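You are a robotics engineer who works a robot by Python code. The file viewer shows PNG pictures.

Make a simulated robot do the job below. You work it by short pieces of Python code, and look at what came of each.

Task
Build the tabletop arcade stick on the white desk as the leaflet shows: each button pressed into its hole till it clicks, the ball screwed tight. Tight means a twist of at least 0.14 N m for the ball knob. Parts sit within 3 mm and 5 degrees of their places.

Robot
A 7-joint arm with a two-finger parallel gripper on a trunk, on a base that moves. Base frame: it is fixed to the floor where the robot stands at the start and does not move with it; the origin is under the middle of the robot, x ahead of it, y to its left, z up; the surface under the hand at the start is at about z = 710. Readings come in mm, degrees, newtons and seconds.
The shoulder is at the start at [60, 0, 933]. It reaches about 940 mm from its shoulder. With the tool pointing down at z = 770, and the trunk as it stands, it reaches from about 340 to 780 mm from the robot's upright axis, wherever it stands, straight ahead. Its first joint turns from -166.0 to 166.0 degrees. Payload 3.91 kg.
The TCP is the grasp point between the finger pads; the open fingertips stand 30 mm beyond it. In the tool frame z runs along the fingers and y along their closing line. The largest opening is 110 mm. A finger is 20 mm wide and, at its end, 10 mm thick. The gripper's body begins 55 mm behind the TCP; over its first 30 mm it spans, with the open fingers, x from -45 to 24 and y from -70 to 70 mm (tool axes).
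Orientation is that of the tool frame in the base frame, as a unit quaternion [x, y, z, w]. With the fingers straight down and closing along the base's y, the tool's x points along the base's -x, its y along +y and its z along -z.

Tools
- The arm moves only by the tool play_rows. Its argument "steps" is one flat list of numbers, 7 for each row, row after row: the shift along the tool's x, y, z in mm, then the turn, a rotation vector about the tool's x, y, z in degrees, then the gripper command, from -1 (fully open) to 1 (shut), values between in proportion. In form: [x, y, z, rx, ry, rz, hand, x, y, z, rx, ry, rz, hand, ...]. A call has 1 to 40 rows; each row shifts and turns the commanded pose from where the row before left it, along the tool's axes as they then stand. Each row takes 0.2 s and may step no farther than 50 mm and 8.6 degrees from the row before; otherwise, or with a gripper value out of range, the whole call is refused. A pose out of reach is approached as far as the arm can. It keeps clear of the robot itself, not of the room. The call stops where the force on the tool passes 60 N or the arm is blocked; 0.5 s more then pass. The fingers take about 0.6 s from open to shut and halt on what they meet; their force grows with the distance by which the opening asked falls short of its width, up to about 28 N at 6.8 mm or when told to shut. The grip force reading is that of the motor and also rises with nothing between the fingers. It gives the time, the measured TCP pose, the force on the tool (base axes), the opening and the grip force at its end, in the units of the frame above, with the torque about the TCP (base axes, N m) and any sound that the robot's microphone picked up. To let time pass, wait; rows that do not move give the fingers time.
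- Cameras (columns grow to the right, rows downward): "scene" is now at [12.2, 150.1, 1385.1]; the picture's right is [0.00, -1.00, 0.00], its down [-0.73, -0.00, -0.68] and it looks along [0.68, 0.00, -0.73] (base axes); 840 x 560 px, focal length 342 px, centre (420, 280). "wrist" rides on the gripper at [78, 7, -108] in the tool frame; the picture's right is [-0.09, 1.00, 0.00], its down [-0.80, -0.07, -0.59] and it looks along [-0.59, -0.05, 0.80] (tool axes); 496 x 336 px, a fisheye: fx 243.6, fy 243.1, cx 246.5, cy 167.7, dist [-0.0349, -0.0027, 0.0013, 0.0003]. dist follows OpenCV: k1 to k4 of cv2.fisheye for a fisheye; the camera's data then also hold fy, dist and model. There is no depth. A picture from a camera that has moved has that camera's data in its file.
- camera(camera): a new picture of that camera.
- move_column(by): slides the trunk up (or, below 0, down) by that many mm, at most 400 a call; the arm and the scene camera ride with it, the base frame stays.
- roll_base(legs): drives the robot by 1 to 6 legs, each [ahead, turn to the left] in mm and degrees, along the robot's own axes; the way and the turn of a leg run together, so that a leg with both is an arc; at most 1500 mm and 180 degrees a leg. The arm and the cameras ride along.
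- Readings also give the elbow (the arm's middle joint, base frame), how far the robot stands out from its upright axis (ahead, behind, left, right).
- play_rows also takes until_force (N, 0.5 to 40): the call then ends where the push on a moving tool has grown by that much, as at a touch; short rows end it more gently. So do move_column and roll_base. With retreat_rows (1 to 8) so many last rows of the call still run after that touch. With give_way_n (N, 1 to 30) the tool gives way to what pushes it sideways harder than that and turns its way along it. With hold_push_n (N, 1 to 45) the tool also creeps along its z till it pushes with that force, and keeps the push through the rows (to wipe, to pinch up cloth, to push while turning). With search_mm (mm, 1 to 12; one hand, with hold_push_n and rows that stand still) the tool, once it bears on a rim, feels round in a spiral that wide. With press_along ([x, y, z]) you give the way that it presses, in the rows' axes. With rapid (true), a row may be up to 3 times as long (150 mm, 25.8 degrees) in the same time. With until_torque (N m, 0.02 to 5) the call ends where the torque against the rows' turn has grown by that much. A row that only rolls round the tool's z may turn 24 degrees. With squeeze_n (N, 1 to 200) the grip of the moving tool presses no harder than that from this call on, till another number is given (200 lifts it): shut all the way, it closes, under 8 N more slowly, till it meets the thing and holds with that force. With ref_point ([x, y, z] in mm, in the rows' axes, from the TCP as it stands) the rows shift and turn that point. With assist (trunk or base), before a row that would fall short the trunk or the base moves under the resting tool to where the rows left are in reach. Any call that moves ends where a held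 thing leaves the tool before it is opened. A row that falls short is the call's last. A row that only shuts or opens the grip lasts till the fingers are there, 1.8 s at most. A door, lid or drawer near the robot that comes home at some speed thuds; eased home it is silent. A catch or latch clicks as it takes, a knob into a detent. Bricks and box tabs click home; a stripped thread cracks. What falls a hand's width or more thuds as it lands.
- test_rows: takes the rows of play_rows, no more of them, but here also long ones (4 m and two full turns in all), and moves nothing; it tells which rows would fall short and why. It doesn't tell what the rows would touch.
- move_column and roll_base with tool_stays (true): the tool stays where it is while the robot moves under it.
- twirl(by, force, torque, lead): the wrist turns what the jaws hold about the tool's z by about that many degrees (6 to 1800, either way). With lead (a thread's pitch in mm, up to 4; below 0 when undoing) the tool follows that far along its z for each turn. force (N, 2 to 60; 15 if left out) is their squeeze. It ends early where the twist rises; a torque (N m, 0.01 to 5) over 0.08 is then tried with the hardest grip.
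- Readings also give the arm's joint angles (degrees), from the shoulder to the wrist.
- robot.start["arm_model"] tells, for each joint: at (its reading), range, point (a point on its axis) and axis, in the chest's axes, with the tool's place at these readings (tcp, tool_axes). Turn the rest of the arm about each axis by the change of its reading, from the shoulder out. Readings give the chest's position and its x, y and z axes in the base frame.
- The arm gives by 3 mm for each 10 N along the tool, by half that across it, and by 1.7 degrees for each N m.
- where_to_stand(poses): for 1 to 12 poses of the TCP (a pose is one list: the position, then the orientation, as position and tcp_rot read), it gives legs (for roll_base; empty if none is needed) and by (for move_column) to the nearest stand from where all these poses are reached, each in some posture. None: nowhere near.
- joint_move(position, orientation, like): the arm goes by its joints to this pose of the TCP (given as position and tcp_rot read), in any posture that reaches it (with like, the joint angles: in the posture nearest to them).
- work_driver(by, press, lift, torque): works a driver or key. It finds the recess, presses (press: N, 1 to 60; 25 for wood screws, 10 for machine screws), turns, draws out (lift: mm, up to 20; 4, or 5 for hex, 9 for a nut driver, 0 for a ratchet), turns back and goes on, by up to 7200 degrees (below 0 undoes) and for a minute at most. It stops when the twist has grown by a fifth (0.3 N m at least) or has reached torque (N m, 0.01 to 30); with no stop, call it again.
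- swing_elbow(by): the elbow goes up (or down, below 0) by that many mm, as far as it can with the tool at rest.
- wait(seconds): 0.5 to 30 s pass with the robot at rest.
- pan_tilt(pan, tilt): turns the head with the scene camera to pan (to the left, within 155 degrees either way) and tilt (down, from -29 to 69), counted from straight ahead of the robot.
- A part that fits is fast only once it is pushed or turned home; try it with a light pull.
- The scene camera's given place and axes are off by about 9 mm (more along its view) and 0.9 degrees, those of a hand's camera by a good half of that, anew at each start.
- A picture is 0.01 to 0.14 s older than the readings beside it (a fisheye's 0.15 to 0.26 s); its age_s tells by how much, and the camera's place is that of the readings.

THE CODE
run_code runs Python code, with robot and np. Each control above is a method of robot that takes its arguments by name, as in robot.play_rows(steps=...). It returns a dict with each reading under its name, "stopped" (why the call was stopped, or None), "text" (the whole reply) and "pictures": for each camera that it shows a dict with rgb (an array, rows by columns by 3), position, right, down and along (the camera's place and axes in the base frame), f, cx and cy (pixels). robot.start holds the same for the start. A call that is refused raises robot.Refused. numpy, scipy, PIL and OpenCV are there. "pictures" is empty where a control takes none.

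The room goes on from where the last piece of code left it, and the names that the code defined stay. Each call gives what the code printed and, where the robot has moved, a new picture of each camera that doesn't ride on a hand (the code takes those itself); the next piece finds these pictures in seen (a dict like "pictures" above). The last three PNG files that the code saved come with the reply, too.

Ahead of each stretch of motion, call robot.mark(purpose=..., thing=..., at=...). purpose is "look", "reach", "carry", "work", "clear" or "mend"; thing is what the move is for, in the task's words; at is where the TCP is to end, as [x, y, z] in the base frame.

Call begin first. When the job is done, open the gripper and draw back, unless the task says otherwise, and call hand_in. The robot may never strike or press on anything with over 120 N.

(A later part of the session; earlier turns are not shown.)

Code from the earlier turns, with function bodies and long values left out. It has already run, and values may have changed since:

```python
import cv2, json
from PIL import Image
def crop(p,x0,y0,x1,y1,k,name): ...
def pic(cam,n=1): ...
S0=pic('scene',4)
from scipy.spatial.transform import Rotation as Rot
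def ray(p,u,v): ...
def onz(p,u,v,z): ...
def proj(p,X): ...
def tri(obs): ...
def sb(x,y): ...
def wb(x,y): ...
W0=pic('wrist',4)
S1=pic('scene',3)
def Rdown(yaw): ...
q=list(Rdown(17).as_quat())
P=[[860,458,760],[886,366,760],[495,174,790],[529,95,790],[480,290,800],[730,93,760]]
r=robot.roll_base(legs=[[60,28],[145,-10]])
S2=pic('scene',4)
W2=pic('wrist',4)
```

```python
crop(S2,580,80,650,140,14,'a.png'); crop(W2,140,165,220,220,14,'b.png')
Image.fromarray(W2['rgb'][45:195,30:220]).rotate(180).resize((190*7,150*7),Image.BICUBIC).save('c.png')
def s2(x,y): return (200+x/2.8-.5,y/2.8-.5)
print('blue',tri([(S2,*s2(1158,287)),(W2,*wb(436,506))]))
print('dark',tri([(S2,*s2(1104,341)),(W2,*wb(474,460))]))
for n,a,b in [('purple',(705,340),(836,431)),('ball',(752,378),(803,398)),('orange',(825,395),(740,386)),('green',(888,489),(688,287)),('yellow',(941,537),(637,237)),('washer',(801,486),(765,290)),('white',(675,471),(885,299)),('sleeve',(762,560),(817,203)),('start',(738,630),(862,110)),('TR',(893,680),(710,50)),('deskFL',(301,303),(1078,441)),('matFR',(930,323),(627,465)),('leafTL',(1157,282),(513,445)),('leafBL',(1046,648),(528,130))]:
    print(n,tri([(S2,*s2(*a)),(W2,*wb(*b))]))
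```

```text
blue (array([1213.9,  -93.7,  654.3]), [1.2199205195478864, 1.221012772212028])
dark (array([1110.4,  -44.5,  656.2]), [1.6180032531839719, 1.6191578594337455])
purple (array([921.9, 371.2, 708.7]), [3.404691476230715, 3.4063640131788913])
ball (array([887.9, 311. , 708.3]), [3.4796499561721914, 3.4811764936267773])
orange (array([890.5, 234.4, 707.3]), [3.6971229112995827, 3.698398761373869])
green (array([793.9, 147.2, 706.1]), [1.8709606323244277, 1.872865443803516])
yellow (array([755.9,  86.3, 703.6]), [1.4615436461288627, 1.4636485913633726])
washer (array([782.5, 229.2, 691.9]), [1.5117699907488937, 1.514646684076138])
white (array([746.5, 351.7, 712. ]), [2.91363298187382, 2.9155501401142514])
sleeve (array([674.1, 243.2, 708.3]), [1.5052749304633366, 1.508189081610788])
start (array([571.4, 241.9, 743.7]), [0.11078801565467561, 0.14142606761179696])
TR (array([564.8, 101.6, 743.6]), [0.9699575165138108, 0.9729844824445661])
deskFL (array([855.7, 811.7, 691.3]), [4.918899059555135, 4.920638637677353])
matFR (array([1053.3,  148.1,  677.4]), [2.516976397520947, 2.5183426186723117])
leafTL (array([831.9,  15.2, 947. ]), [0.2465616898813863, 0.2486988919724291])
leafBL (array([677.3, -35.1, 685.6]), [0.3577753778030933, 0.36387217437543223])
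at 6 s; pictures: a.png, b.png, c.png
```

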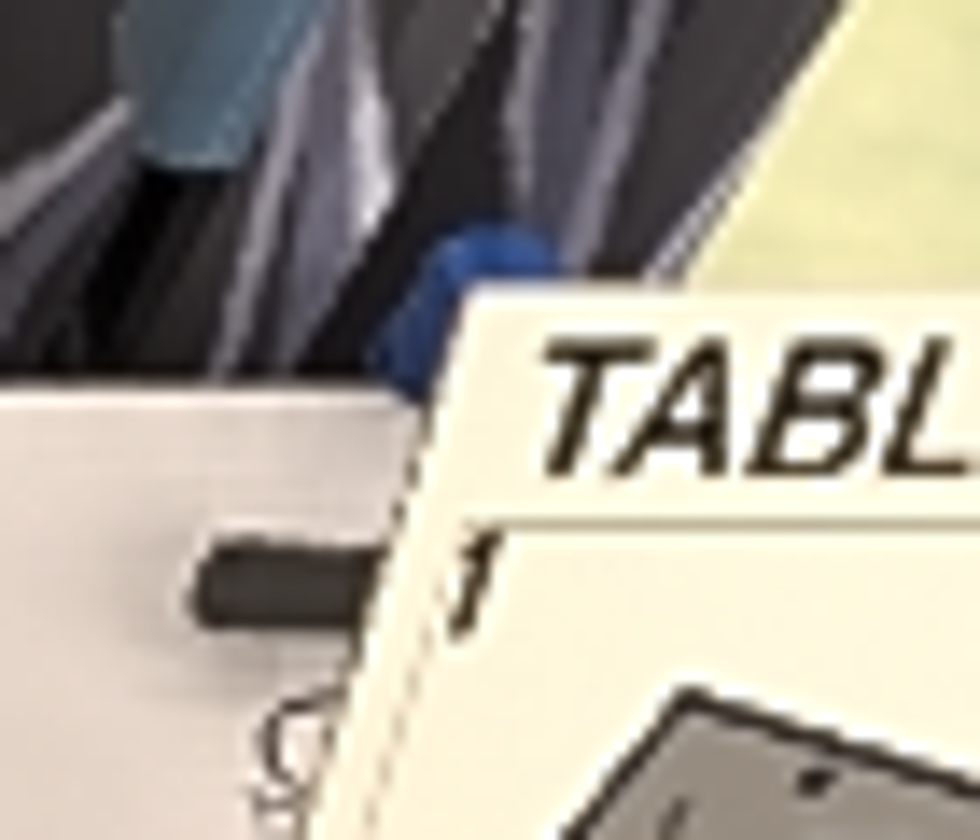

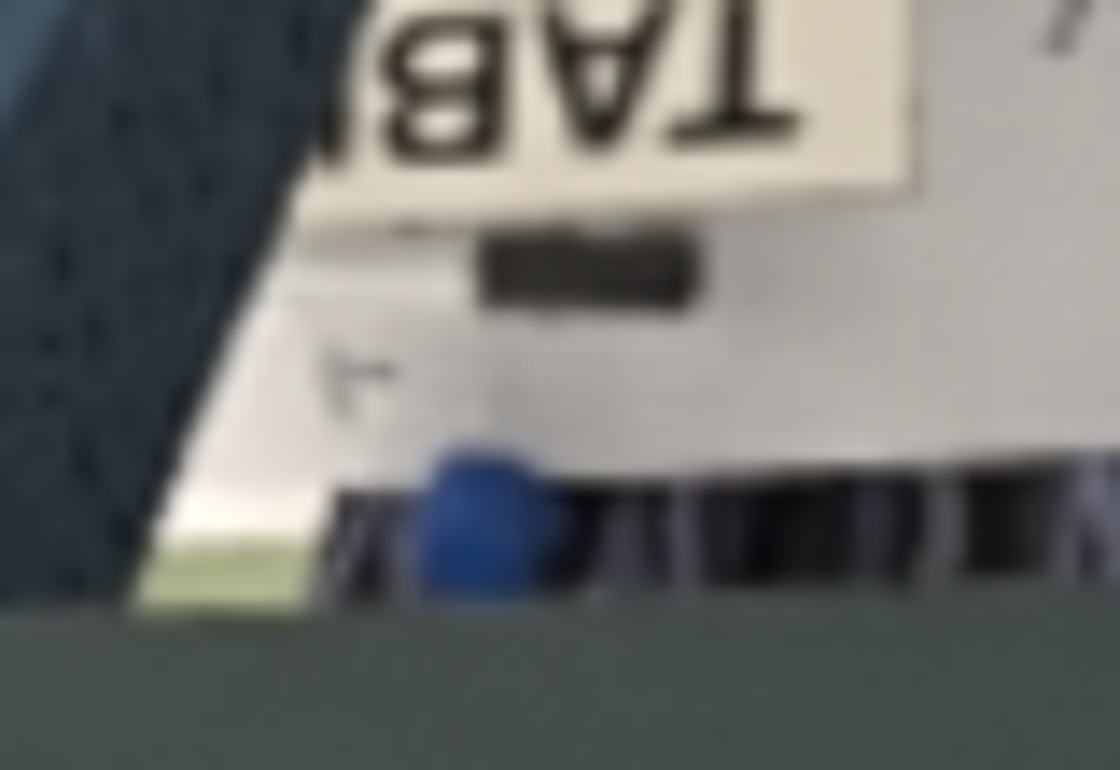

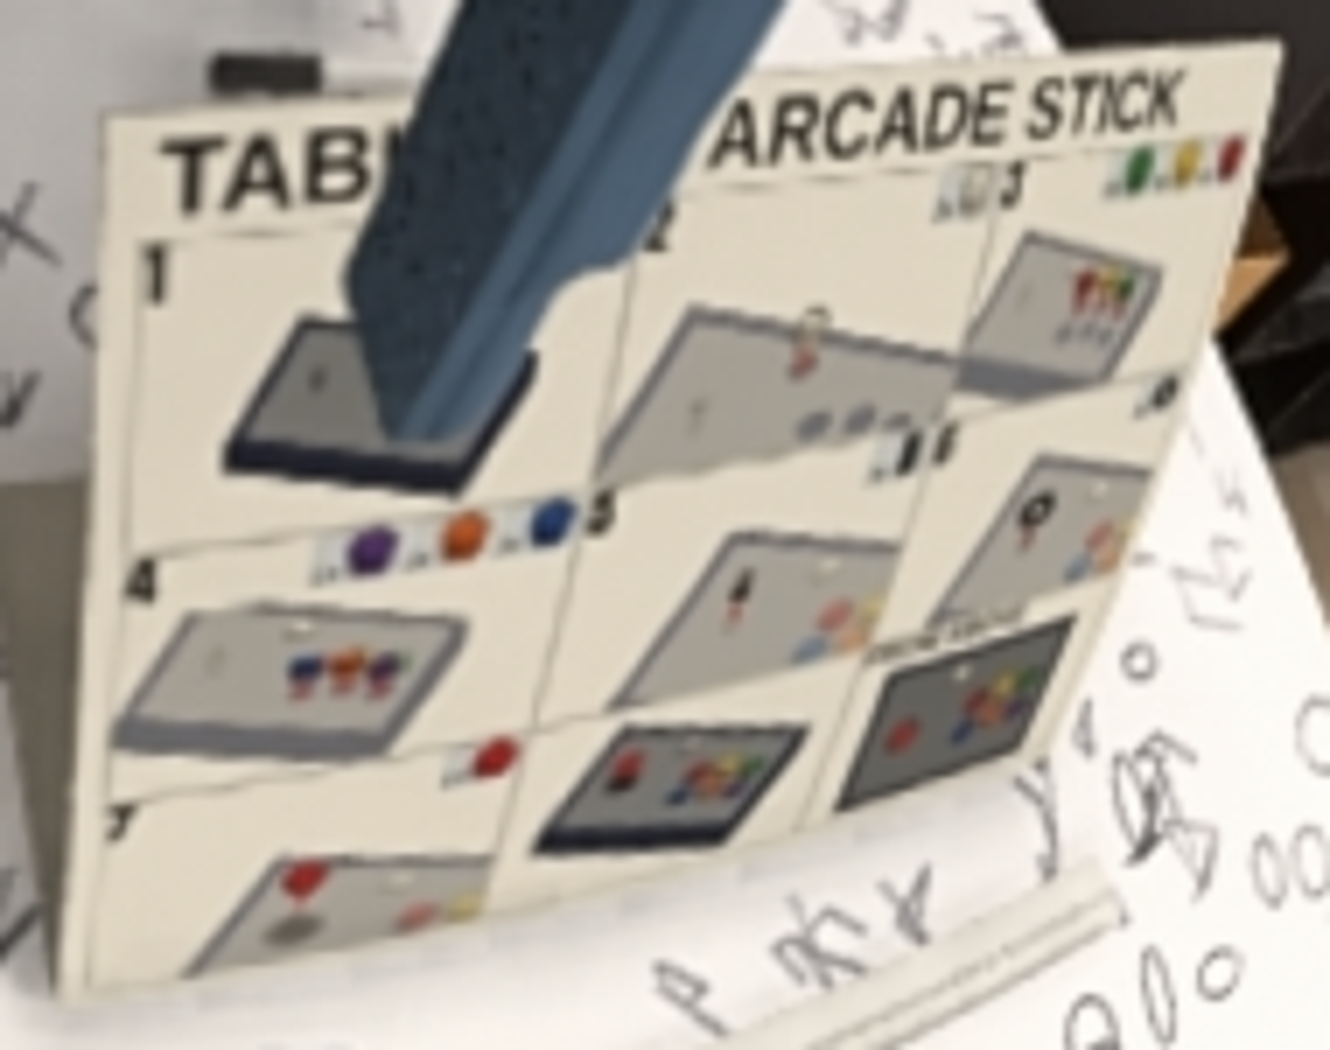

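```python
from scipy import ndimage as ndi
from scipy.optimize import least_squares
HD=18.1; cN=np.array([np.cos(np.radians(HD)),np.sin(np.radians(HD)),0]); cT=np.array([-cN[1],cN[0],0])
def B(n,t,z): return n*cN+t*cT+np.array([0,0,z])
def D(X): X=np.asarray(X,float); return np.array([X@cN,X@cT,X[2]])
def rect(p,n0,n1,t0,t1,z,k=3):
    # picture: up = +n, left = +t
    ns=n1-(np.arange(int((n1-n0)*k))+.5)/k; ts=t1-(np.arange(int((t1-t0)*k))+.5)/k
    X=ns[:,None,None]*cN+ts[None,:,None]*cT+np.array([0,0,z])
    uv=proj(p,X).astype(np.float32)
    return cv2.remap(p['rgb'],uv[...,0],uv[...,1],cv2.INTER_CUBIC),X
ims=[rect(p,380,1060,-250,330,712,0.9)[0] for p in (S0,S2,W2)]
Image.fromarray(np.hstack(ims)).save('a.png')
ims=[rect(p,420,680,-140,210,752,1.6)[0] for p in (S0,S1,S2,W0,W2,W2)]
Image.fromarray(np.vstack([np.hstack(ims[:3]),np.hstack(ims[3:])])).save('b.png')
w=robot.camera(camera='wrist'); print(w.keys()); print(w['text'])
np.set_printoptions(precision=4,suppress=True)
for p,rr in ((W0,robot.start),(W2,r)):
    Rt=Rot.from_quat(rr['tcp_rot']); print(Rt.inv().apply(p['position']-np.array(rr['position'])),Rt.inv().apply([p['right'],p['down'],p['along']]))
np.set_printoptions(precision=1,suppress=True)
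```

```text
dict_keys(['stopped', 'text', 'taken', 'pictures'])
taken
[  76.6842    7.     -107.9536] [[-0.0881  0.9961 -0.0011]
 [-0.8023 -0.0716 -0.5926]
 [-0.5904 -0.0513  0.8055]]
[  78.7862    7.189  -107.5107] [[-0.0884  0.9961  0.0021]
 [-0.8015 -0.0698 -0.5939]
 [-0.5914 -0.0542  0.8046]]
at 6 s; pictures: a.png, b.png
```

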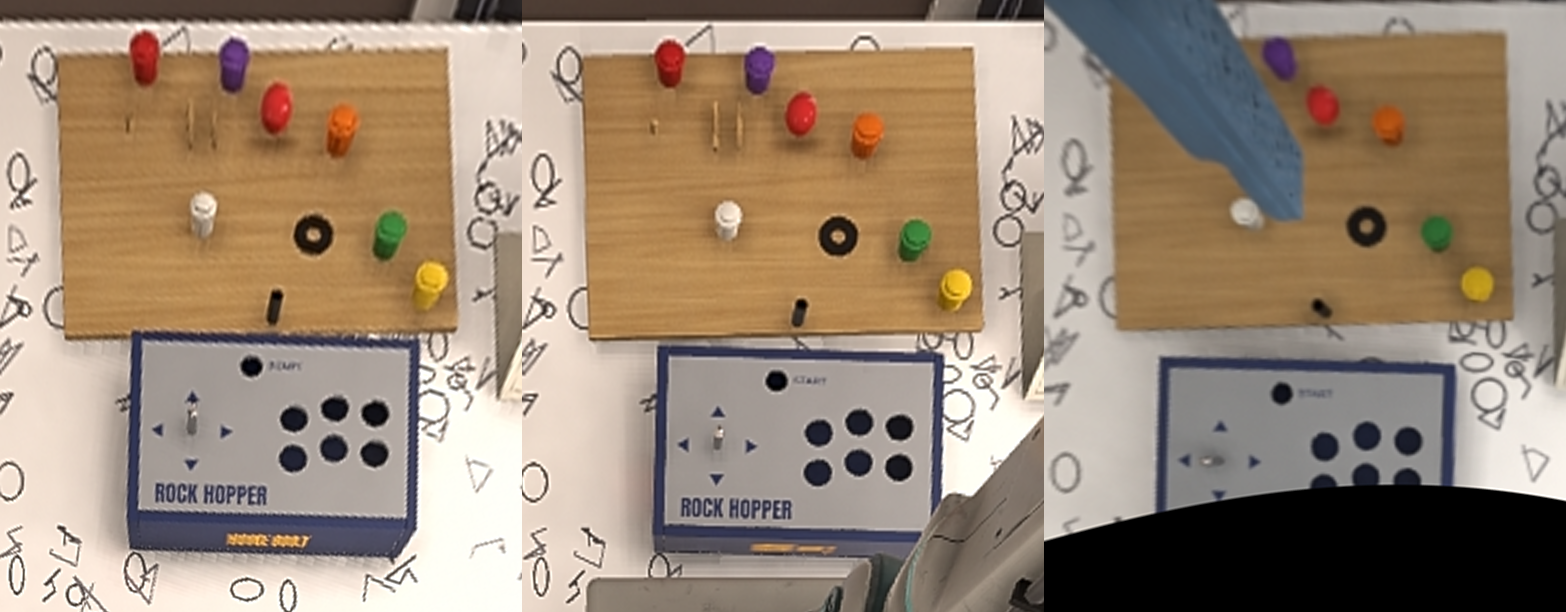

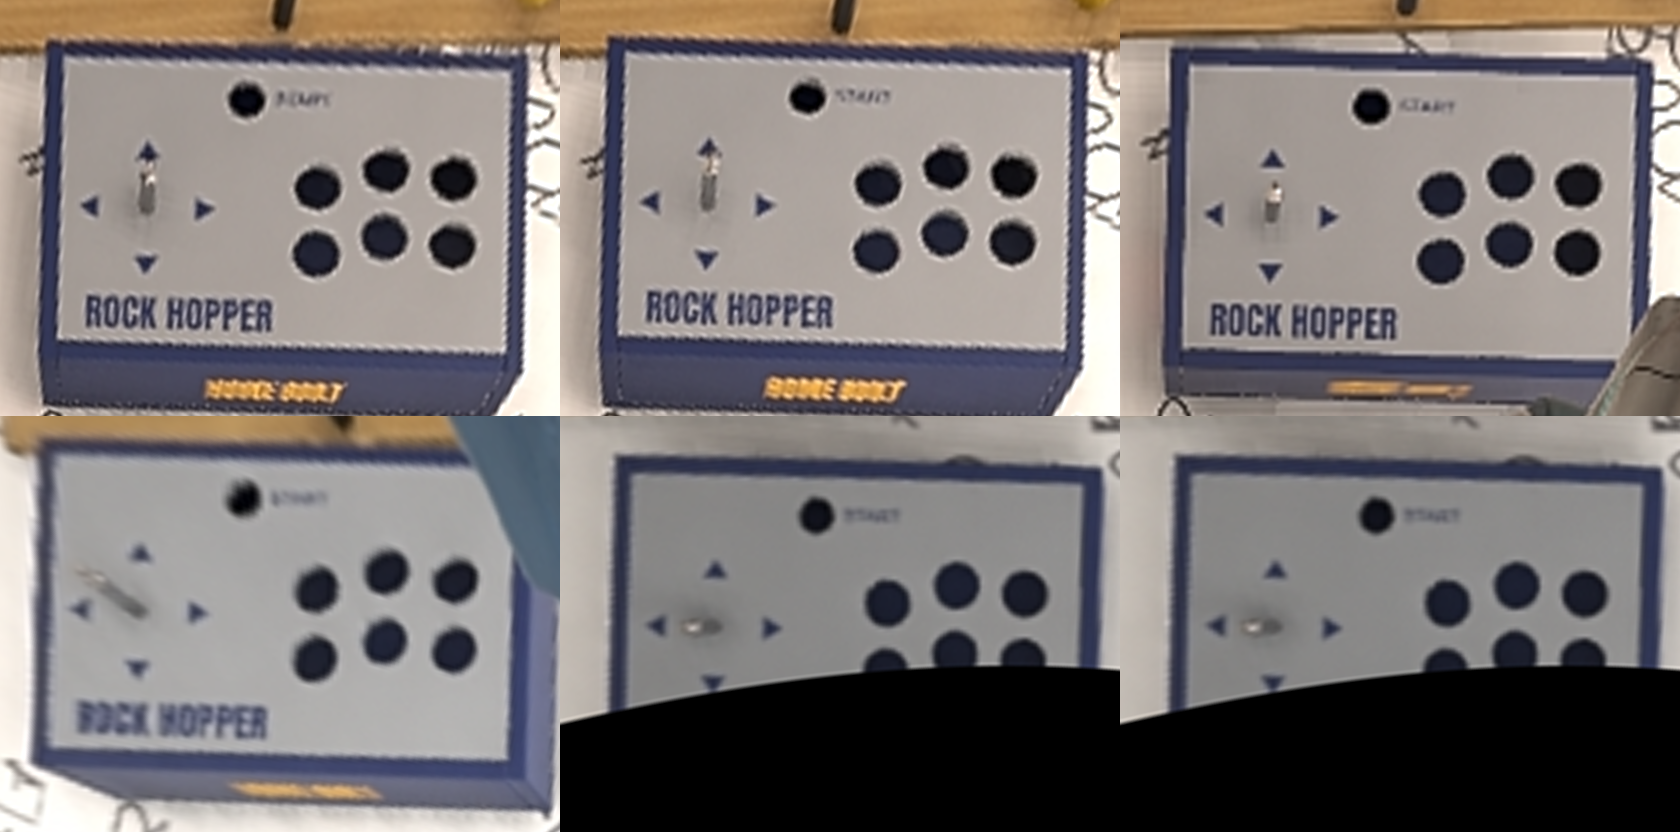

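```python
def camR(p): 
    M=np.array([p['right'],p['down'],p['along']]).T; return Rot.from_matrix(M)
CAL={'scene':np.zeros(6),'wrist':np.zeros(6)}
def kind(p): return 'wrist' if p.get('model')=='fisheye' else 'scene'
def cal(p,c=None,e=None):
    c=CAL[kind(p)] if c is None else c
    if e is None: e=p.get('e',np.zeros(6))
    R=p.get('_R')
    if R is None: R=p['_R']=camR(p).as_matrix()
    cc=c+e
    q={k:p[k] for k in p if k not in('_R',)}; q['position']=p['position']+R@cc[:3]
    M=R@cv2.Rodrigues(np.radians(cc[3:]))[0]
    q['right'],q['down'],q['along']=M.T
    return q
def blob(p,X,rad,fn=None,k=4,it=3,show=None):
    # centroid of dark blob on the level plane through X
    q=cal(p); d=D(X)
    for i in range(it):
        im,XX=rect(q,d[0]-rad,d[0]+rad,d[1]-rad,d[1]+rad,d[2],k)
        g=-im.astype(float)[...,:2].mean(-1) if fn is None else fn(im.astype(float))
        lo,hi=np.percentile(g,25),np.percentile(g,97); m=g>(lo+hi)/2
        m=ndi.binary_fill_holes(m); L,nl=ndi.label(m)
        cs=ndi.center_of_mass(m,L,range(1,nl+1)); ar=ndi.sum(m,L,range(1,nl+1))
        j=np.argmin([np.hypot(c[0]-rad*k,c[1]-rad*k)+(1e4 if a<15*k*k else 0) for c,a in zip(cs,ar)])
        Xc=XX[L==j+1].mean(0); d=D(Xc)
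    if show is not None: 
        im=im.copy(); e=(L==j+1)^ndi.binary_erosion(L==j+1); im[e]=[0,255,0]; show.append(cv2.resize(im,(130,130)))
    return proj(q,Xc),2*np.sqrt(ar[j]/np.pi)/k
def bp(x,y): return B(680-y/1.6,210-(x-1120)/1.6,752)
PT={'start':bp(1371,103),'TL':bp(1442,191),'TM':bp(1510,173),'TR':bp(1578,181),'BL':bp(1440,257),'BM':bp(1508,240),'BR':bp(1576,248),'aU':bp(1272,155),'aL':bp(1213,210),'aR':bp(1327,213),'aD':bp(1269,268)}
PICS={'S0':S0,'S1':S1,'S2':S2,'W0':W0,'W2':W2}; OBS={}
sh=[]
for pn,p in PICS.items():
    for n,X in PT.items():
        if pn=='W2' and n in('BL','BM','BR','aD'): continue
        if pn in('S0','S1') and n=='aU': continue
        if pn=='W0' and n=='aL': continue
        X=X+(B(8,2,0) if pn=='W0' else 0)
        uv,dia=blob(p,X,10 if n[0]=='a' else 20,show=sh); OBS[pn,n]=(uv,0.4 if n[0]=='a' else 0.5)
PT['washer']=B(800,-21,714); PT['ball']=onz(S2,*s2(752,378),731)
red=lambda im: im[...,0]-2*im[...,1]+im[...,2]
for pn in('S0','S1','S2','W2'):
    OBS[pn,'washer']=(blob(PICS[pn],PT['washer'],32,show=sh)[0],0.3)
    OBS[pn,'ball']=(blob(PICS[pn],PT['ball'],38,red,show=sh)[0],0.3)
def sheet(sh,name,c=12):
    sh=list(sh)
    while len(sh)%c: sh.append(np.zeros_like(sh[0]))
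    Image.fromarray(np.vstack([np.hstack(sh[i:i+c]) for i in range(0,len(sh),c)])).save(name)
sheet(sh,'a.png')
PANEL=['start','TL','TM','TR','BL','BM','BR','aU','aL','aR','aD']
EXTRA=[]
def BA(verbose=True):
    pn=sorted({a for a,b in OBS}); nn=sorted({b for a,b in OBS})
    x0=np.concatenate([CAL['scene'],CAL['wrist']]+[PICS[a].get('e',np.zeros(6)) for a in pn]+[PT[b] for b in nn])
    grp={a:([nn.index(b) for (aa,b) in OBS if aa==a],np.array([OBS[k][0] for k in OBS if k[0]==a]),np.array([OBS[k][1] for k in OBS if k[0]==a])) for a in pn}
    pi=[nn.index(b) for b in PANEL if b in nn]
    def f(x,det=False):
        c={'scene':x[:6],'wrist':x[6:12]}; E=x[12:12+6*len(pn)].reshape(-1,6); P=x[12+6*len(pn):].reshape(-1,3)
        res=[x[:6]/[4,4,7,.55,.55,.55],x[6:12]/[2.5,2.5,4,.33,.33,.33],(E/[.6,.6,.6,.08,.08,.08]).ravel(),(P[pi,2]-P[pi,2].mean())/0.2]
        dd={}
        for i,a in enumerate(pn):
            ix,uv,s=grp[a]; q=cal(PICS[a],c[kind(PICS[a])],E[i]); e=proj(q,P[ix])-uv; dd[a]=round(float(np.sqrt((e**2).mean())),2); res.append((e/s[:,None]).ravel())
        for ex in EXTRA: res.append(np.ravel(ex(c,dict(zip(nn,P)))))
        return dd if det else np.concatenate(res)
    s=least_squares(f,x0,loss='soft_l1',f_scale=2,x_scale='jac'); x=s.x
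    sd=np.sqrt(np.diag(np.linalg.inv(s.jac.T@s.jac)))
    CAL['scene']=x[:6].copy(); CAL['wrist']=x[6:12].copy()
    for i,a in enumerate(pn): PICS[a]['e']=x[12+6*i:18+6*i].copy()
    o=12+6*len(pn)
    for i,b in enumerate(nn): 
        PT[b]=x[o+3*i:o+3*i+3].copy()
        if verbose: print(b,D(PT[b]),sd[o+3*i:o+3*i+3])
    with np.printoptions(precision=2): print(CAL,sd[:12],f(x,True))
BA()
```

```text
BL [521.6   2.7 763.8] [3.3 2.7 4. ]
BM [532.3 -39.5 763.8] [3.4 2.8 4. ]
BR [527.  -81.4 763.8] [3.4 2.8 4. ]
TL [563.4   1.5 763.8] [3.4 2.8 4. ]
TM [574.2 -40.8 763.8] [3.5 2.8 4. ]
TR [568.9 -82.5 763.8] [3.5 2.9 4. ]
aD [516.6 108.2 763.8] [3.1 2.6 4. ]
aL [551.2 141.2 763.8] [3.2 2.7 4. ]
aR [549.4  73.3 763.8] [3.2 2.7 4. ]
aU [584.1 106.3 763.8] [3.4 2.8 4. ]
ball [928.4  11.5 734.4] [5.5 3.7 5.9]
start [617.6  44.9 763.8] [3.6 2.8 4. ]
washer [806.8 -31.1 718.2] [4.6 3.3 5.3]
{'scene': array([ 3.66, -0.22,  2.87,  0.7 ,  0.36,  0.03]), 'wrist': array([ 1.33,  0.22,  0.04, -0.08, -0.28,  0.07])} [2.94 2.97 2.94 0.26 0.22 0.2  2.43 2.29 3.11 0.27 0.28 0.19] {'S0': 0.07, 'S1': 0.11, 'S2': 0.06, 'W0': 0.14, 'W2': 0.12}
at 6 s; pictures: a.png
```

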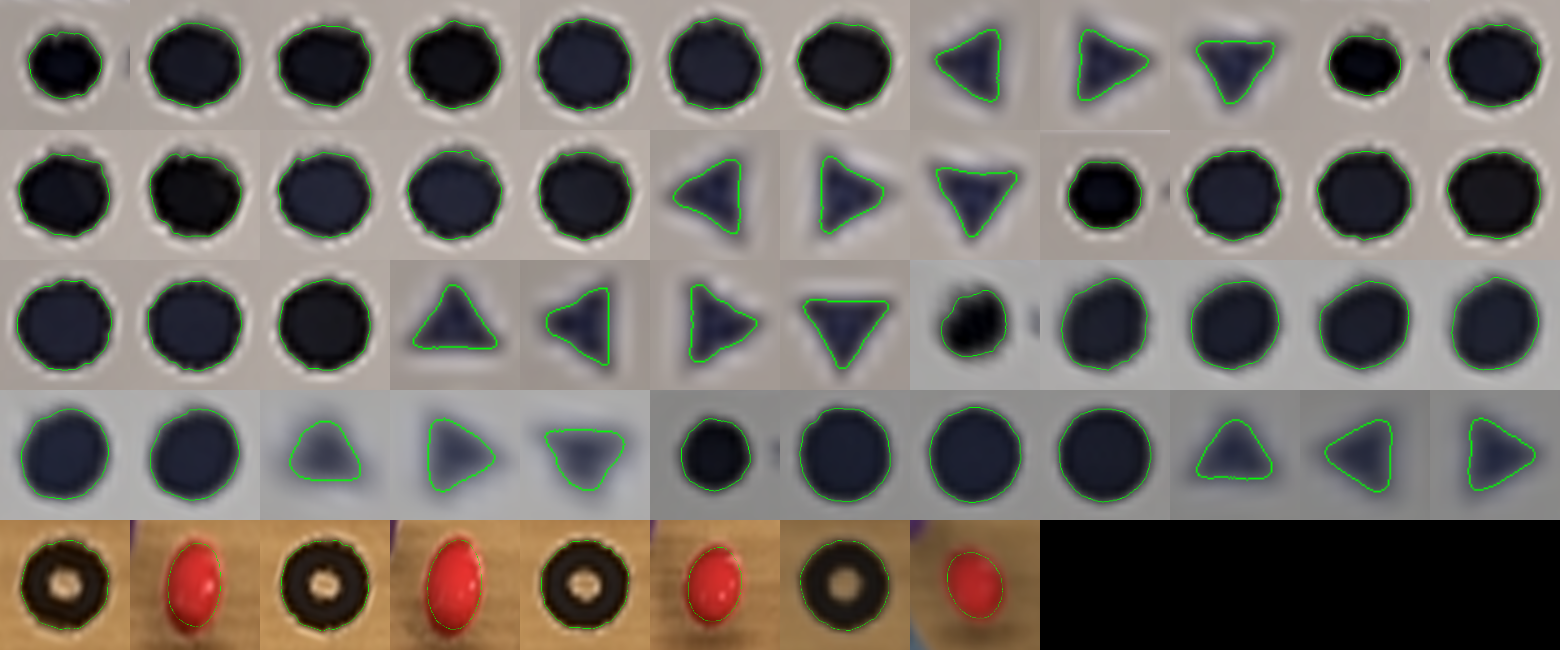

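```python
from scipy.spatial.transform import Slerp
ST=r
def RY(a=0,tilt=0):  # a: yaw from the desk's n; tilt: fingers lean toward the tool's -x (away)
    return Rdown(HD+a)*Rot.from_euler('y',-tilt,degrees=True)
def G(w): return float(np.clip(1-w/55.,-1,1))
GR=-1.0
def cur(): return np.array(ST['position'],float),Rot.from_quat(ST['tcp_rot'])
def torows(poses,p=None,R=None):
    if p is None: p,R=cur()
    rows=[]
    for P,Q,g in poses:
        rows+= list(R.inv().apply(P-p))+list((R.inv()*Q).as_rotvec(degrees=True))+[g]; p,R=P,Q
    return [float(x) for x in rows]
def plan(pts,R1=None,g1=None,vmax=42,rnd=50,rspan=(0,1),gspan=(0,1),p0=None,R0=None,g0=None,nmin=2):
    if p0 is None: p0,R0=cur()
    g0=GR if g0 is None else g0
    R1=R0 if R1 is None else R1; g1=g0 if g1 is None else g1
    W=[p0]+[np.array(p,float) for p in pts]; C=[W[0]]
    for i in range(1,len(W)-1):
        a,b,c=W[i-1:i+2]; la,lc=np.linalg.norm(b-a),np.linalg.norm(c-b)
        A=b+(a-b)*min(rnd,la*.5)/la; Cc=b+(c-b)*min(rnd,lc*.5)/lc
        for u in np.linspace(0,1,15): C.append((1-u)**2*A+2*u*(1-u)*b+u*u*Cc)
    C.append(W[-1]); C=np.array(C); s=np.r_[0,np.cumsum(np.linalg.norm(np.diff(C,axis=0),axis=1))]; L=max(s[-1],1e-6)
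    rv=(R0.inv()*R1).as_rotvec()
    for N in range(nmin,80):
        u=np.arange(1,N+1)/N; e=0.35*u+0.65*(3*u**2-2*u**3)
        ur=np.clip((u-rspan[0])/(rspan[1]-rspan[0]),0,1); er=0.5*ur+0.5*(3*ur**2-2*ur**3)
        if np.diff(np.r_[0,e]).max()*L<=vmax and np.diff(np.r_[0,er]).max()*np.degrees(np.linalg.norm(rv))<=8.2: break
    ug=np.clip((u-gspan[0])/(gspan[1]-gspan[0]),0,1)
    return [(np.array([np.interp(e[i]*L,s,C[:,j]) for j in range(3)]),R0*Rot.from_rotvec(rv*er[i]),g0+(g1-g0)*ug[i]) for i in range(N)]
def rep(r):
    global ST; ST=r
    R=Rot.from_quat(r['tcp_rot']); x=-R.apply([1,0,0]); z=D(R.apply([0,0,1]))
    ex={k:r[k] for k in r if k not in robot.start and k!='pictures'}
    print('t',r['time_s'],'stop',r['stopped'],'ntz',D(r['position']),'yaw %.1f'%(np.degrees(np.arctan2(x[1],x[0]))-HD),'lean',np.degrees(z[:2]),'F',D(r['ft_force']),'T',r['torque'],'w',r['width'],'gf',r['grasp_force'],'q',r['joint angles'],ex)
CMD=None
def run(poses,frm=None,**kw):
    global GR,CMD
    rows=torows(poses) if frm is None else torows(poses,*frm)
    for i in range(0,len(rows),280):
        r=robot.play_rows(steps=rows[i:i+280],**kw)
        if r['stopped']: break
    GR=poses[-1][2]; CMD=poses[-1][:2]; print('aim',D(CMD[0])); rep(r); return r
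def shot(name,cam='wrist',n=4):
    import time; time.sleep(0.3)
    p=pic(cam,n); p['tcp']=cur(); p['w']=ST['width']; PICS[name]=p; return p
Xw,_=tri([(cal(S2),*s2(675,467)),(cal(W2),*wb(887,300))]); print(D(Xw))
robot.mark(purpose='reach',thing='white button',at=[Xw[0],Xw[1],770])
r=run(plan([[Xw[0]-10,Xw[1]-40,930],[Xw[0],Xw[1],830]],RY(0),G(56),rnd=120))
p=shot('W3'); S3=shot('S3','scene'); crop(p,0,0,496,336,2.8,'a.png'); crop(S3,540,60,840,280,4,'b.png')
```

```text
[811.9  93.1 738.9]
aim [811.9  93.1 830. ]
t 9.7 stop None ntz [809.4  93.4 829.7] yaw -0.0 lean [ 0.2 -0.4] F [ 0.  -0.9 -0.4] T [-0.01, -0.02, -0.03] w 56.0 gf 0.0 q [-8.2, 47.1, 1.2, 94.2, -2.1, 38.7, 10.6] {"joints allow a turn about the tool's z of": [210.0, -220.0]}
at 10 s; pictures: scene, a.png, b.png
```

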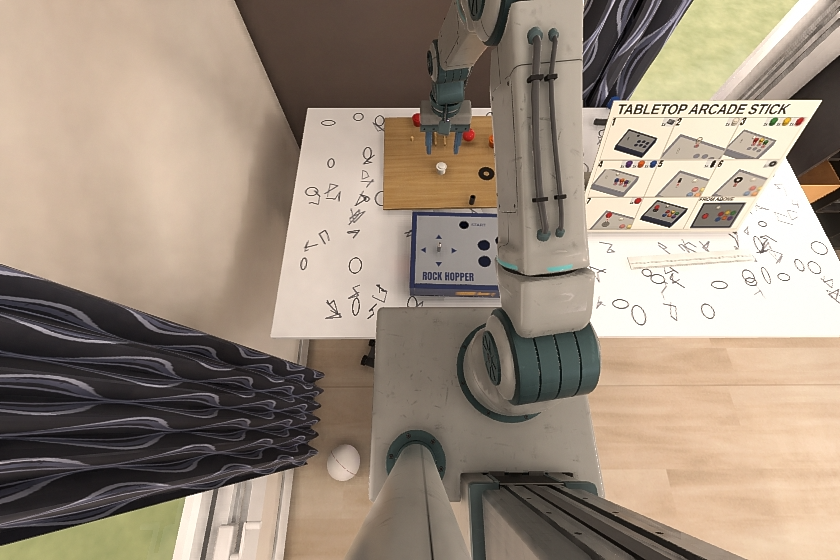

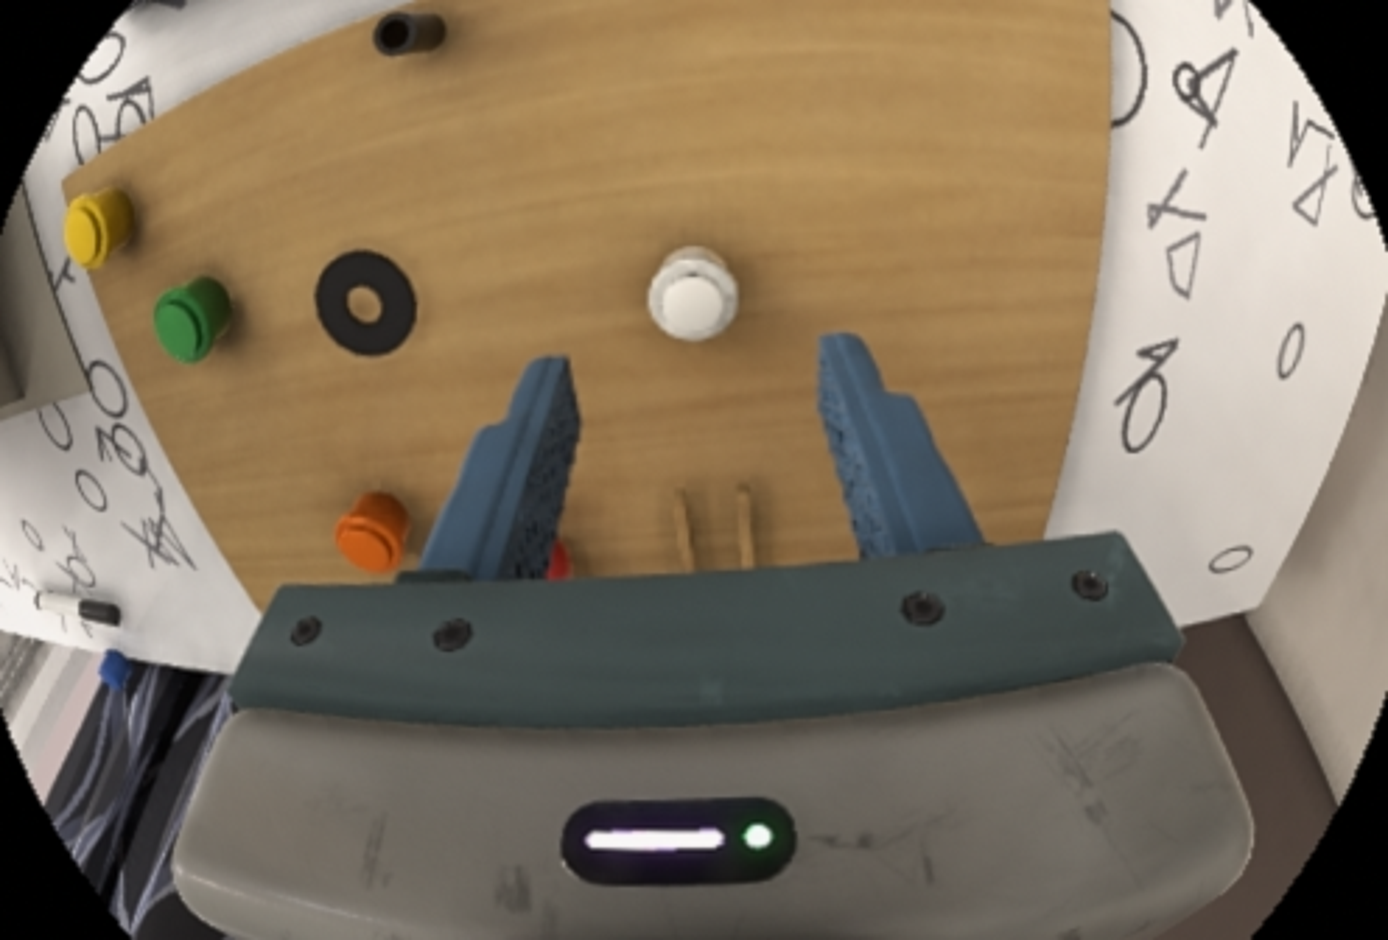

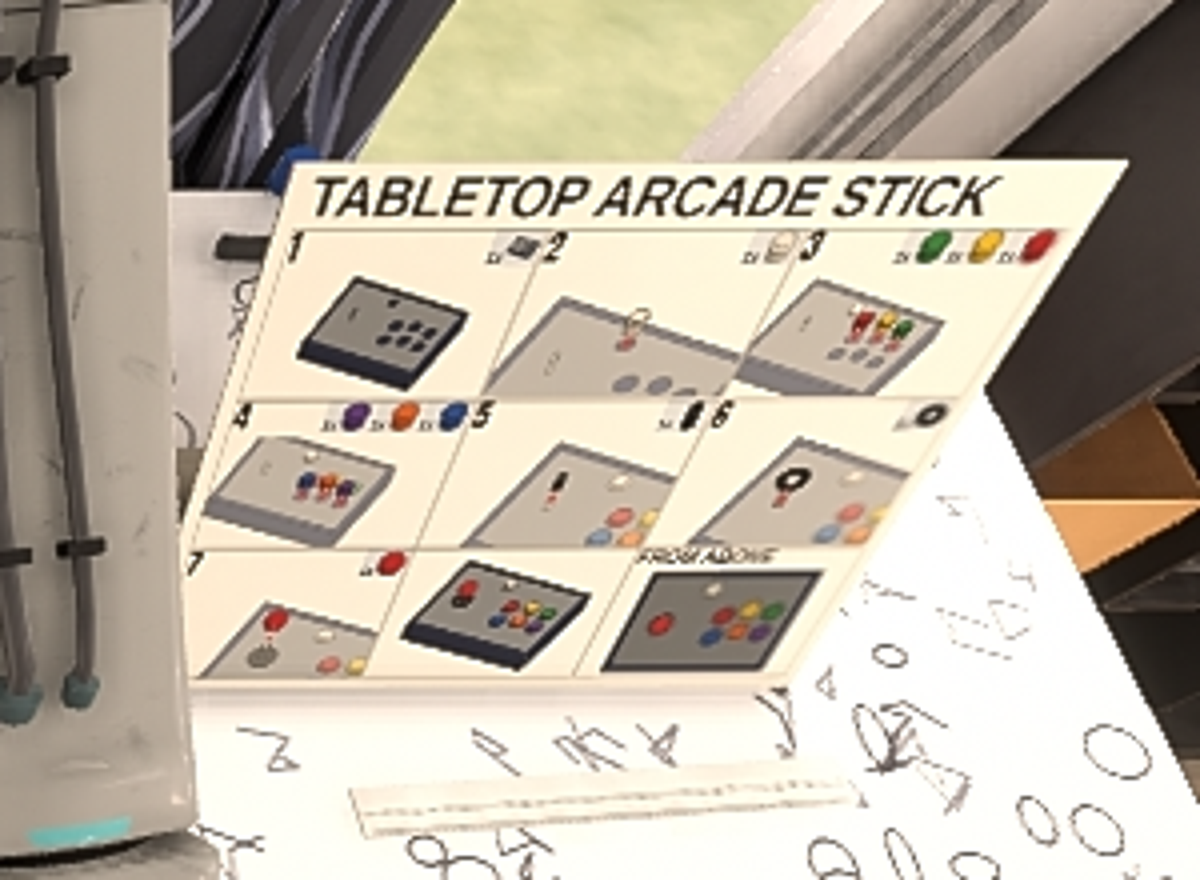

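```python
p=PICS['W3']
def crops(lst,name,size=450,c=3):
    sh=[]
    for p,u,v,h in lst:
        im=cv2.getRectSubPix(p['rgb'],(2*h,2*h),(float(round(u))+.5,float(round(v))+.5)); sh.append(cv2.resize(im,(size,size),interpolation=cv2.INTER_CUBIC))
    sheet(sh,name,c)
crops([(p,247,105,28),(p,36,81,25),(p,68,114,25),(p,133,190,25),(p,146,14,20),(p,35,230,28)],'a.png')
crop(p,140,100,360,220,6,'b.png')
```

```text
at 10 s; pictures: a.png, b.png
```

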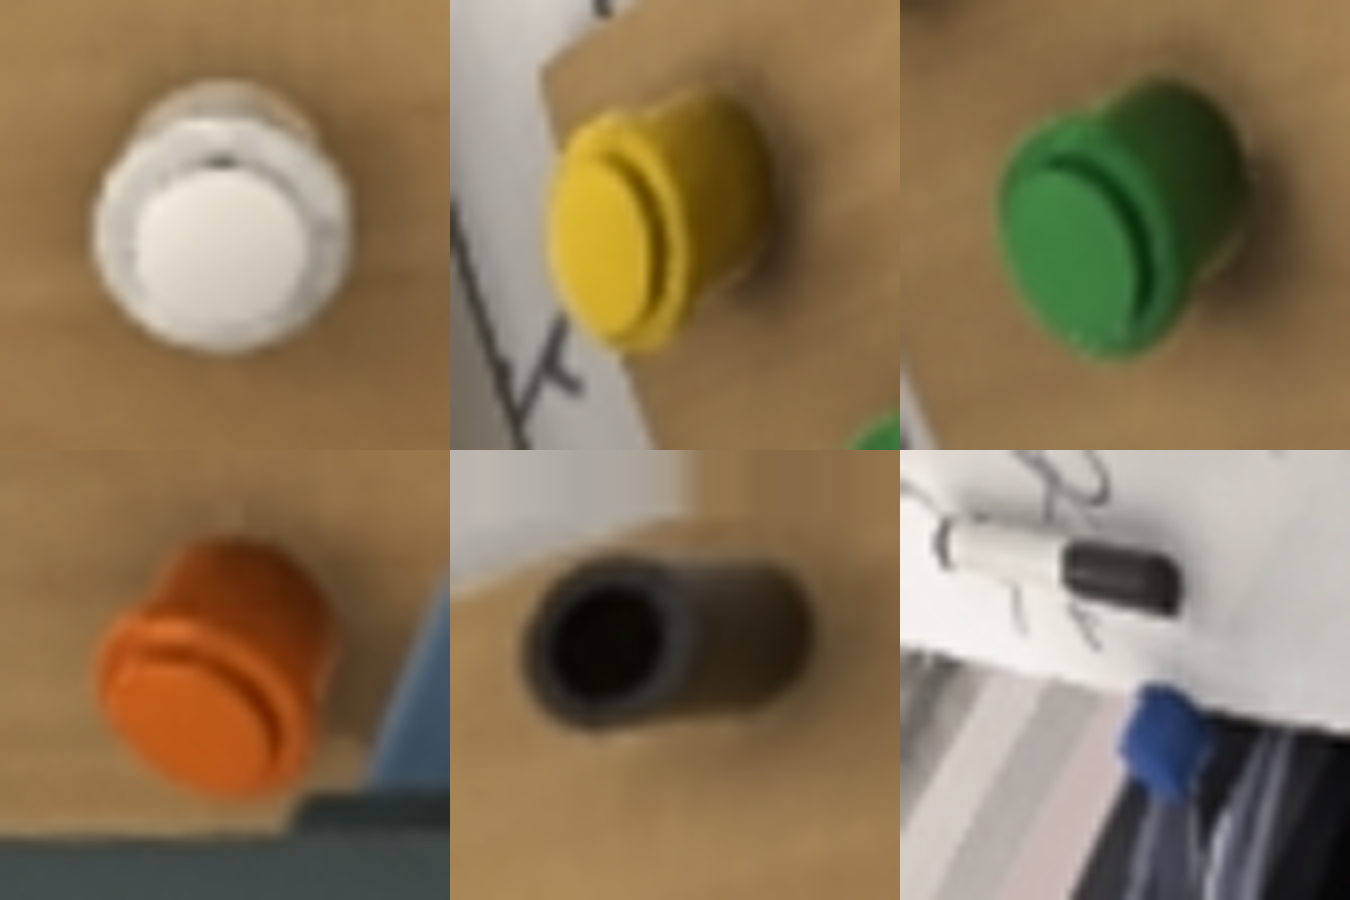

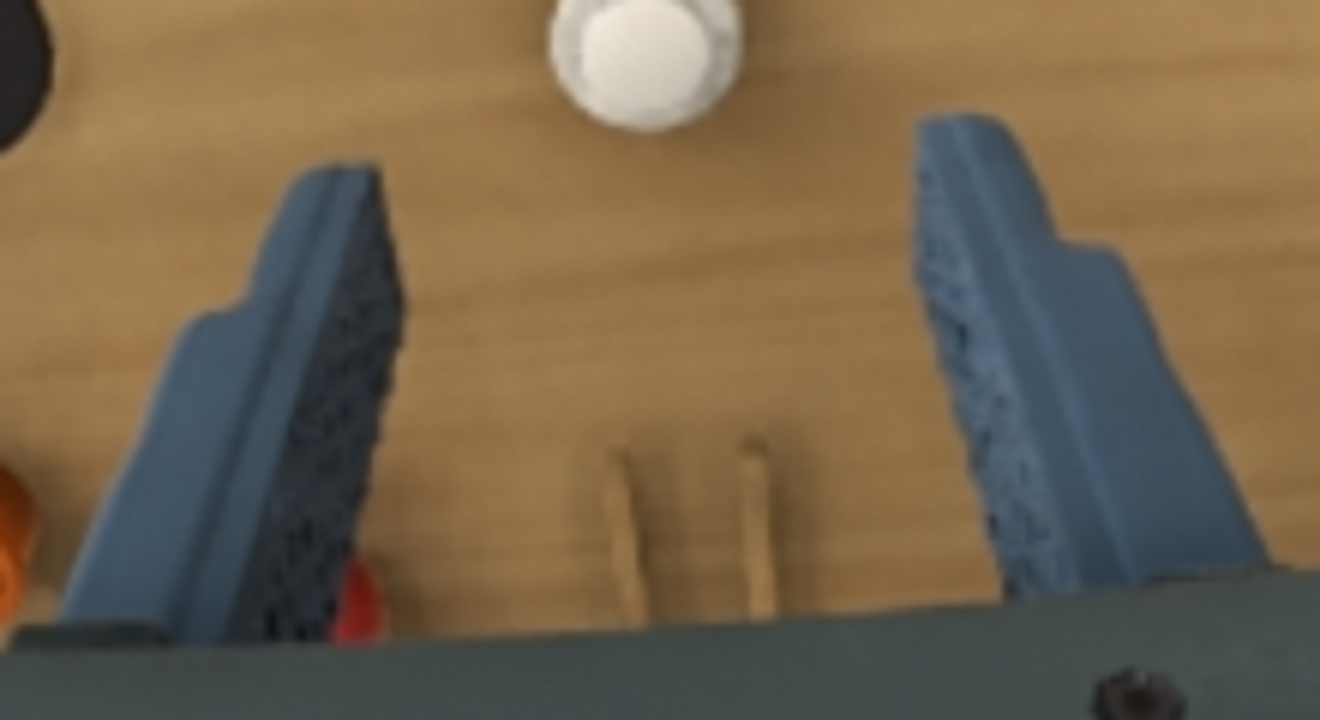

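```python
def rays(p,uv):
    uv=np.asarray(uv,float)
    if p.get('model')=='fisheye':
        x=(uv[...,0]-p['cx'])/p['f']; y=(uv[...,1]-p['cy'])/p['fy']; td=np.hypot(x,y); th=td; k=p['dist']
        for i in range(6): t2=th*th; th=td/(1+t2*(k[0]+t2*(k[1]+t2*(k[2]+t2*k[3]))))
        s=np.sin(th)/np.maximum(td,1e-9); d=np.stack([x*s,y*s,np.cos(th)],-1)
    else:
        d=np.stack([(uv[...,0]-p['cx'])/p['f'],(uv[...,1]-p['cy'])/p['f'],np.ones(uv.shape[:-1])],-1); d/=np.linalg.norm(d,axis=-1,keepdims=True)
    return d@np.array([p['right'],p['down'],p['along']])
def sdist(q,uv,C,shape,Rm=None):
    # signed distance (approx px) of rays to a solid of cylinders (r,z0,z1) / spheres (r,zc) on the upright axis through C
    d=rays(q,uv); o=q['position']-C
    if Rm is not None: d=d@Rm; o=o@Rm
    out=[]
    for sh in shape:
        if len(sh)==2:
            oc=o-[0,0,sh[1]]; out.append(np.linalg.norm(np.cross(oc,d),axis=-1)-sh[0]); continue
        r_,z0,z1=sh
        t0=(z0-o[2])/d[...,2]; t1=(z1-o[2])/d[...,2]
        tm=-(d[...,:2]@o[:2])/np.maximum((d[...,:2]**2).sum(-1),1e-12)
        t=np.clip(tm,np.minimum(t0,t1),np.maximum(t0,t1)); h=o[:2]+d[...,:2]*t[...,None]; rr=np.linalg.norm(h,axis=-1)
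        dn=(h*d[...,:2]).sum(-1)/np.maximum(rr,1e-9)
        out.append((rr-r_)/np.sqrt(1+(dn/d[...,2])**2))
    return np.min(out,0)*q['f']/np.linalg.norm(o)
def outline(q,C,shape,n=48,Rm=None):
    zc=np.mean([np.mean(s[1:]) for s in shape]); ax=np.array([0,0,1.]) if Rm is None else Rm[:,2]; c=proj(q,C+ax*zc)
    a=np.arange(n)*2*np.pi/n; u=np.stack([np.cos(a),np.sin(a)],-1); lo=np.zeros(n); hi=np.full(n,min(110,60*q['f']/np.linalg.norm(q['position']-C)))
    for i in range(14):
        m=(lo+hi)/2; ins=sdist(q,c+u*m[:,None],C,shape,Rm)<0; lo=np.where(ins,m,lo); hi=np.where(ins,hi,m)
    P=c+u*lo[:,None]
    g=np.stack([sdist(q,P+e,C,shape,Rm)-sdist(q,P-e,C,shape,Rm) for e in(np.array([.2,0]),np.array([0,.2]))],-1)
    return P,g/np.maximum(np.linalg.norm(g,axis=1,keepdims=True),1e-9)
def edges(p,C,shape,w=2.5,n=48,thr=8,Rm=None,keep=None):
    q=cal(p); P,N=outline(q,C,shape,n,Rm); s=np.arange(-w-1,w+1.01,.125)
    uv=(P[:,None]+N[:,None]*s[None,:,None]); im=p['rgb'].astype(np.float32)
    v=cv2.remap(im,uv[...,0].astype(np.float32),uv[...,1].astype(np.float32),cv2.INTER_CUBIC)
    g=np.linalg.norm(ndi.gaussian_filter1d(v,3,axis=1,order=1,mode='nearest'),axis=-1)*8
    g=g[:,8:-8]; s=s[8:-8]; j=(g*np.exp(-.5*(s/w/1.2)**2)).argmax(1)
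    for it in range(8):
        ii=np.arange(n); j=np.where(g[ii,np.minimum(j+1,len(s)-1)]>g[ii,j],j+1,np.where(g[ii,np.maximum(j-1,0)]>g[ii,j],j-1,j))
    E=P+N*s[j][:,None]; H,Wd=im.shape[:2]
    ok=(j>0)&(j<len(s)-1)&(g[np.arange(n),j]>thr)&(E[:,0]>2)&(E[:,1]>2)&(E[:,0]<Wd-3)&(E[:,1]<H-3)
    if keep is not None: ok&=keep(E)
    return E[ok]
PAR={'zmat':np.array([715.]),'zpan':np.array([763.8]),'big':np.array([14.5,17,12.5,24,3,4.]),'small':np.array([11.5,14,9.5,24,3,4.]),'sl':np.array([7.,28]),'wa':np.array([22.,8,2]),'ba':np.array([17.5,17.])}
PRI={'big':(PAR['big'].copy(),np.array([2,2,2,8,1.5,2])),'small':(PAR['small'].copy(),np.array([2,2,2,8,1.5,2])),'sl':(PAR['sl'].copy(),np.array([3,10])),'wa':(PAR['wa'].copy(),np.array([4,3,1])),'ba':(PAR['ba'].copy(),np.array([3,3])),'zmat':(np.array([715.]),np.array([8.]))}
HOLES=['start','TL','TM','TR','BL','BM','BR']; BIG=['red','yellow','green','blue','orange','purple']
def model(n,P=None):
    P=PAR if P is None else P; base,_,sub=n.partition('.')
    if base in HOLES: return np.r_[P[base],P['zpan']],[(P['hr'][0 if base=='start' else 1],0,0.001)]
    C=np.r_[P[base],P['zmat']] if len(P[base])==2 else P[base]
    if base in BIG or base=='white':
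        rb,rf,rp,h,tf,tp=P['small' if base=='white' else 'big']
        if sub=='fl': return C,[(rf,h,h+tf),(rp,h+tf,h+tf+tp)]
        if sub=='cap': return C,[(rp,h+tf+tp,h+tf+tp+.001)]
        return C,[(rb,0,h),(rf,h,h+tf),(rp,h+tf,h+tf+tp)]
    if base=='sleeve': return C,[(P['sl'][0],0,P['sl'][1])]
    if base=='washer': return C,([(P['wa'][1],P['wa'][2]/2,P['wa'][2]/2+.001)] if sub else [(P['wa'][0],0,P['wa'][2])])
    if base=='ball': return C,[tuple(P['ba'])]
for n in PANEL+['washer','ball']: PAR[n]=PT[n][:2].copy()
PAR['hr']=np.array([11.5,14.5])
for n,uv in dict(white=(675,471),red=(609,336),purple=(705,341),orange=(825,396),green=(888,490),yellow=(941,537),sleeve=(762,560)).items(): PAR[n]=onz(cal(S2),*s2(*uv),731)[:2]
PICS['W3'].pop('e',None)
def show(pairs,name,size=260,c=6,E=None):
    sh=[]
    for pn,n in pairs:
        p=PICS[pn]; P,_=outline(cal(p),*model(n),96); c0=np.round(P.mean(0)); h=int(np.abs(P-c0).max()*1.25+3); k=size/(2*h)
        im=cv2.resize(cv2.getRectSubPix(p['rgb'],(2*h,2*h),(c0[0]+.5,c0[1]+.5)),(size,size),interpolation=cv2.INTER_CUBIC)
        T=lambda X:(X-c0-.5+h)*k-.5
        for x in T(P): cv2.circle(im,(int(round(x[0])),int(round(x[1]))),0,(0,255,255),-1)
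        for x in T(EDG.get((pn,n),np.zeros((0,2)))): cv2.circle(im,(int(round(x[0])),int(round(x[1]))),1,(255,0,255),-1)
        cv2.putText(im,pn+' '+n,(2,12),0,.45,(255,255,255)); sh.append(im)
    sheet(sh,name,min(c,len(sh)))
EDG={}
prs=[('W3',n) for n in('white','washer','green','yellow','orange','sleeve')]+[('W2',n) for n in('white','washer','green','yellow','orange','sleeve')]+[('S2',n) for n in('white','washer','green','yellow','orange','sleeve')]
show(prs,'a.png')
P0,R0=cur(); q=cal(PICS['W3'])
for x,y in [(10,-28),(-10,-28),(10,28),(-10,28)]: print((proj(q,P0+R0.apply([x,y,30]))+.5-[140,100])*6)
print(R0.inv().apply(PICS['W3']['position']-P0))
```

```text
[378.2 166. ]
[410.1 320.5]
[902.6 124.2]
[902.4 283.9]
[  77.8    5.6 -108.5]
at 10 s; pictures: a.png
```

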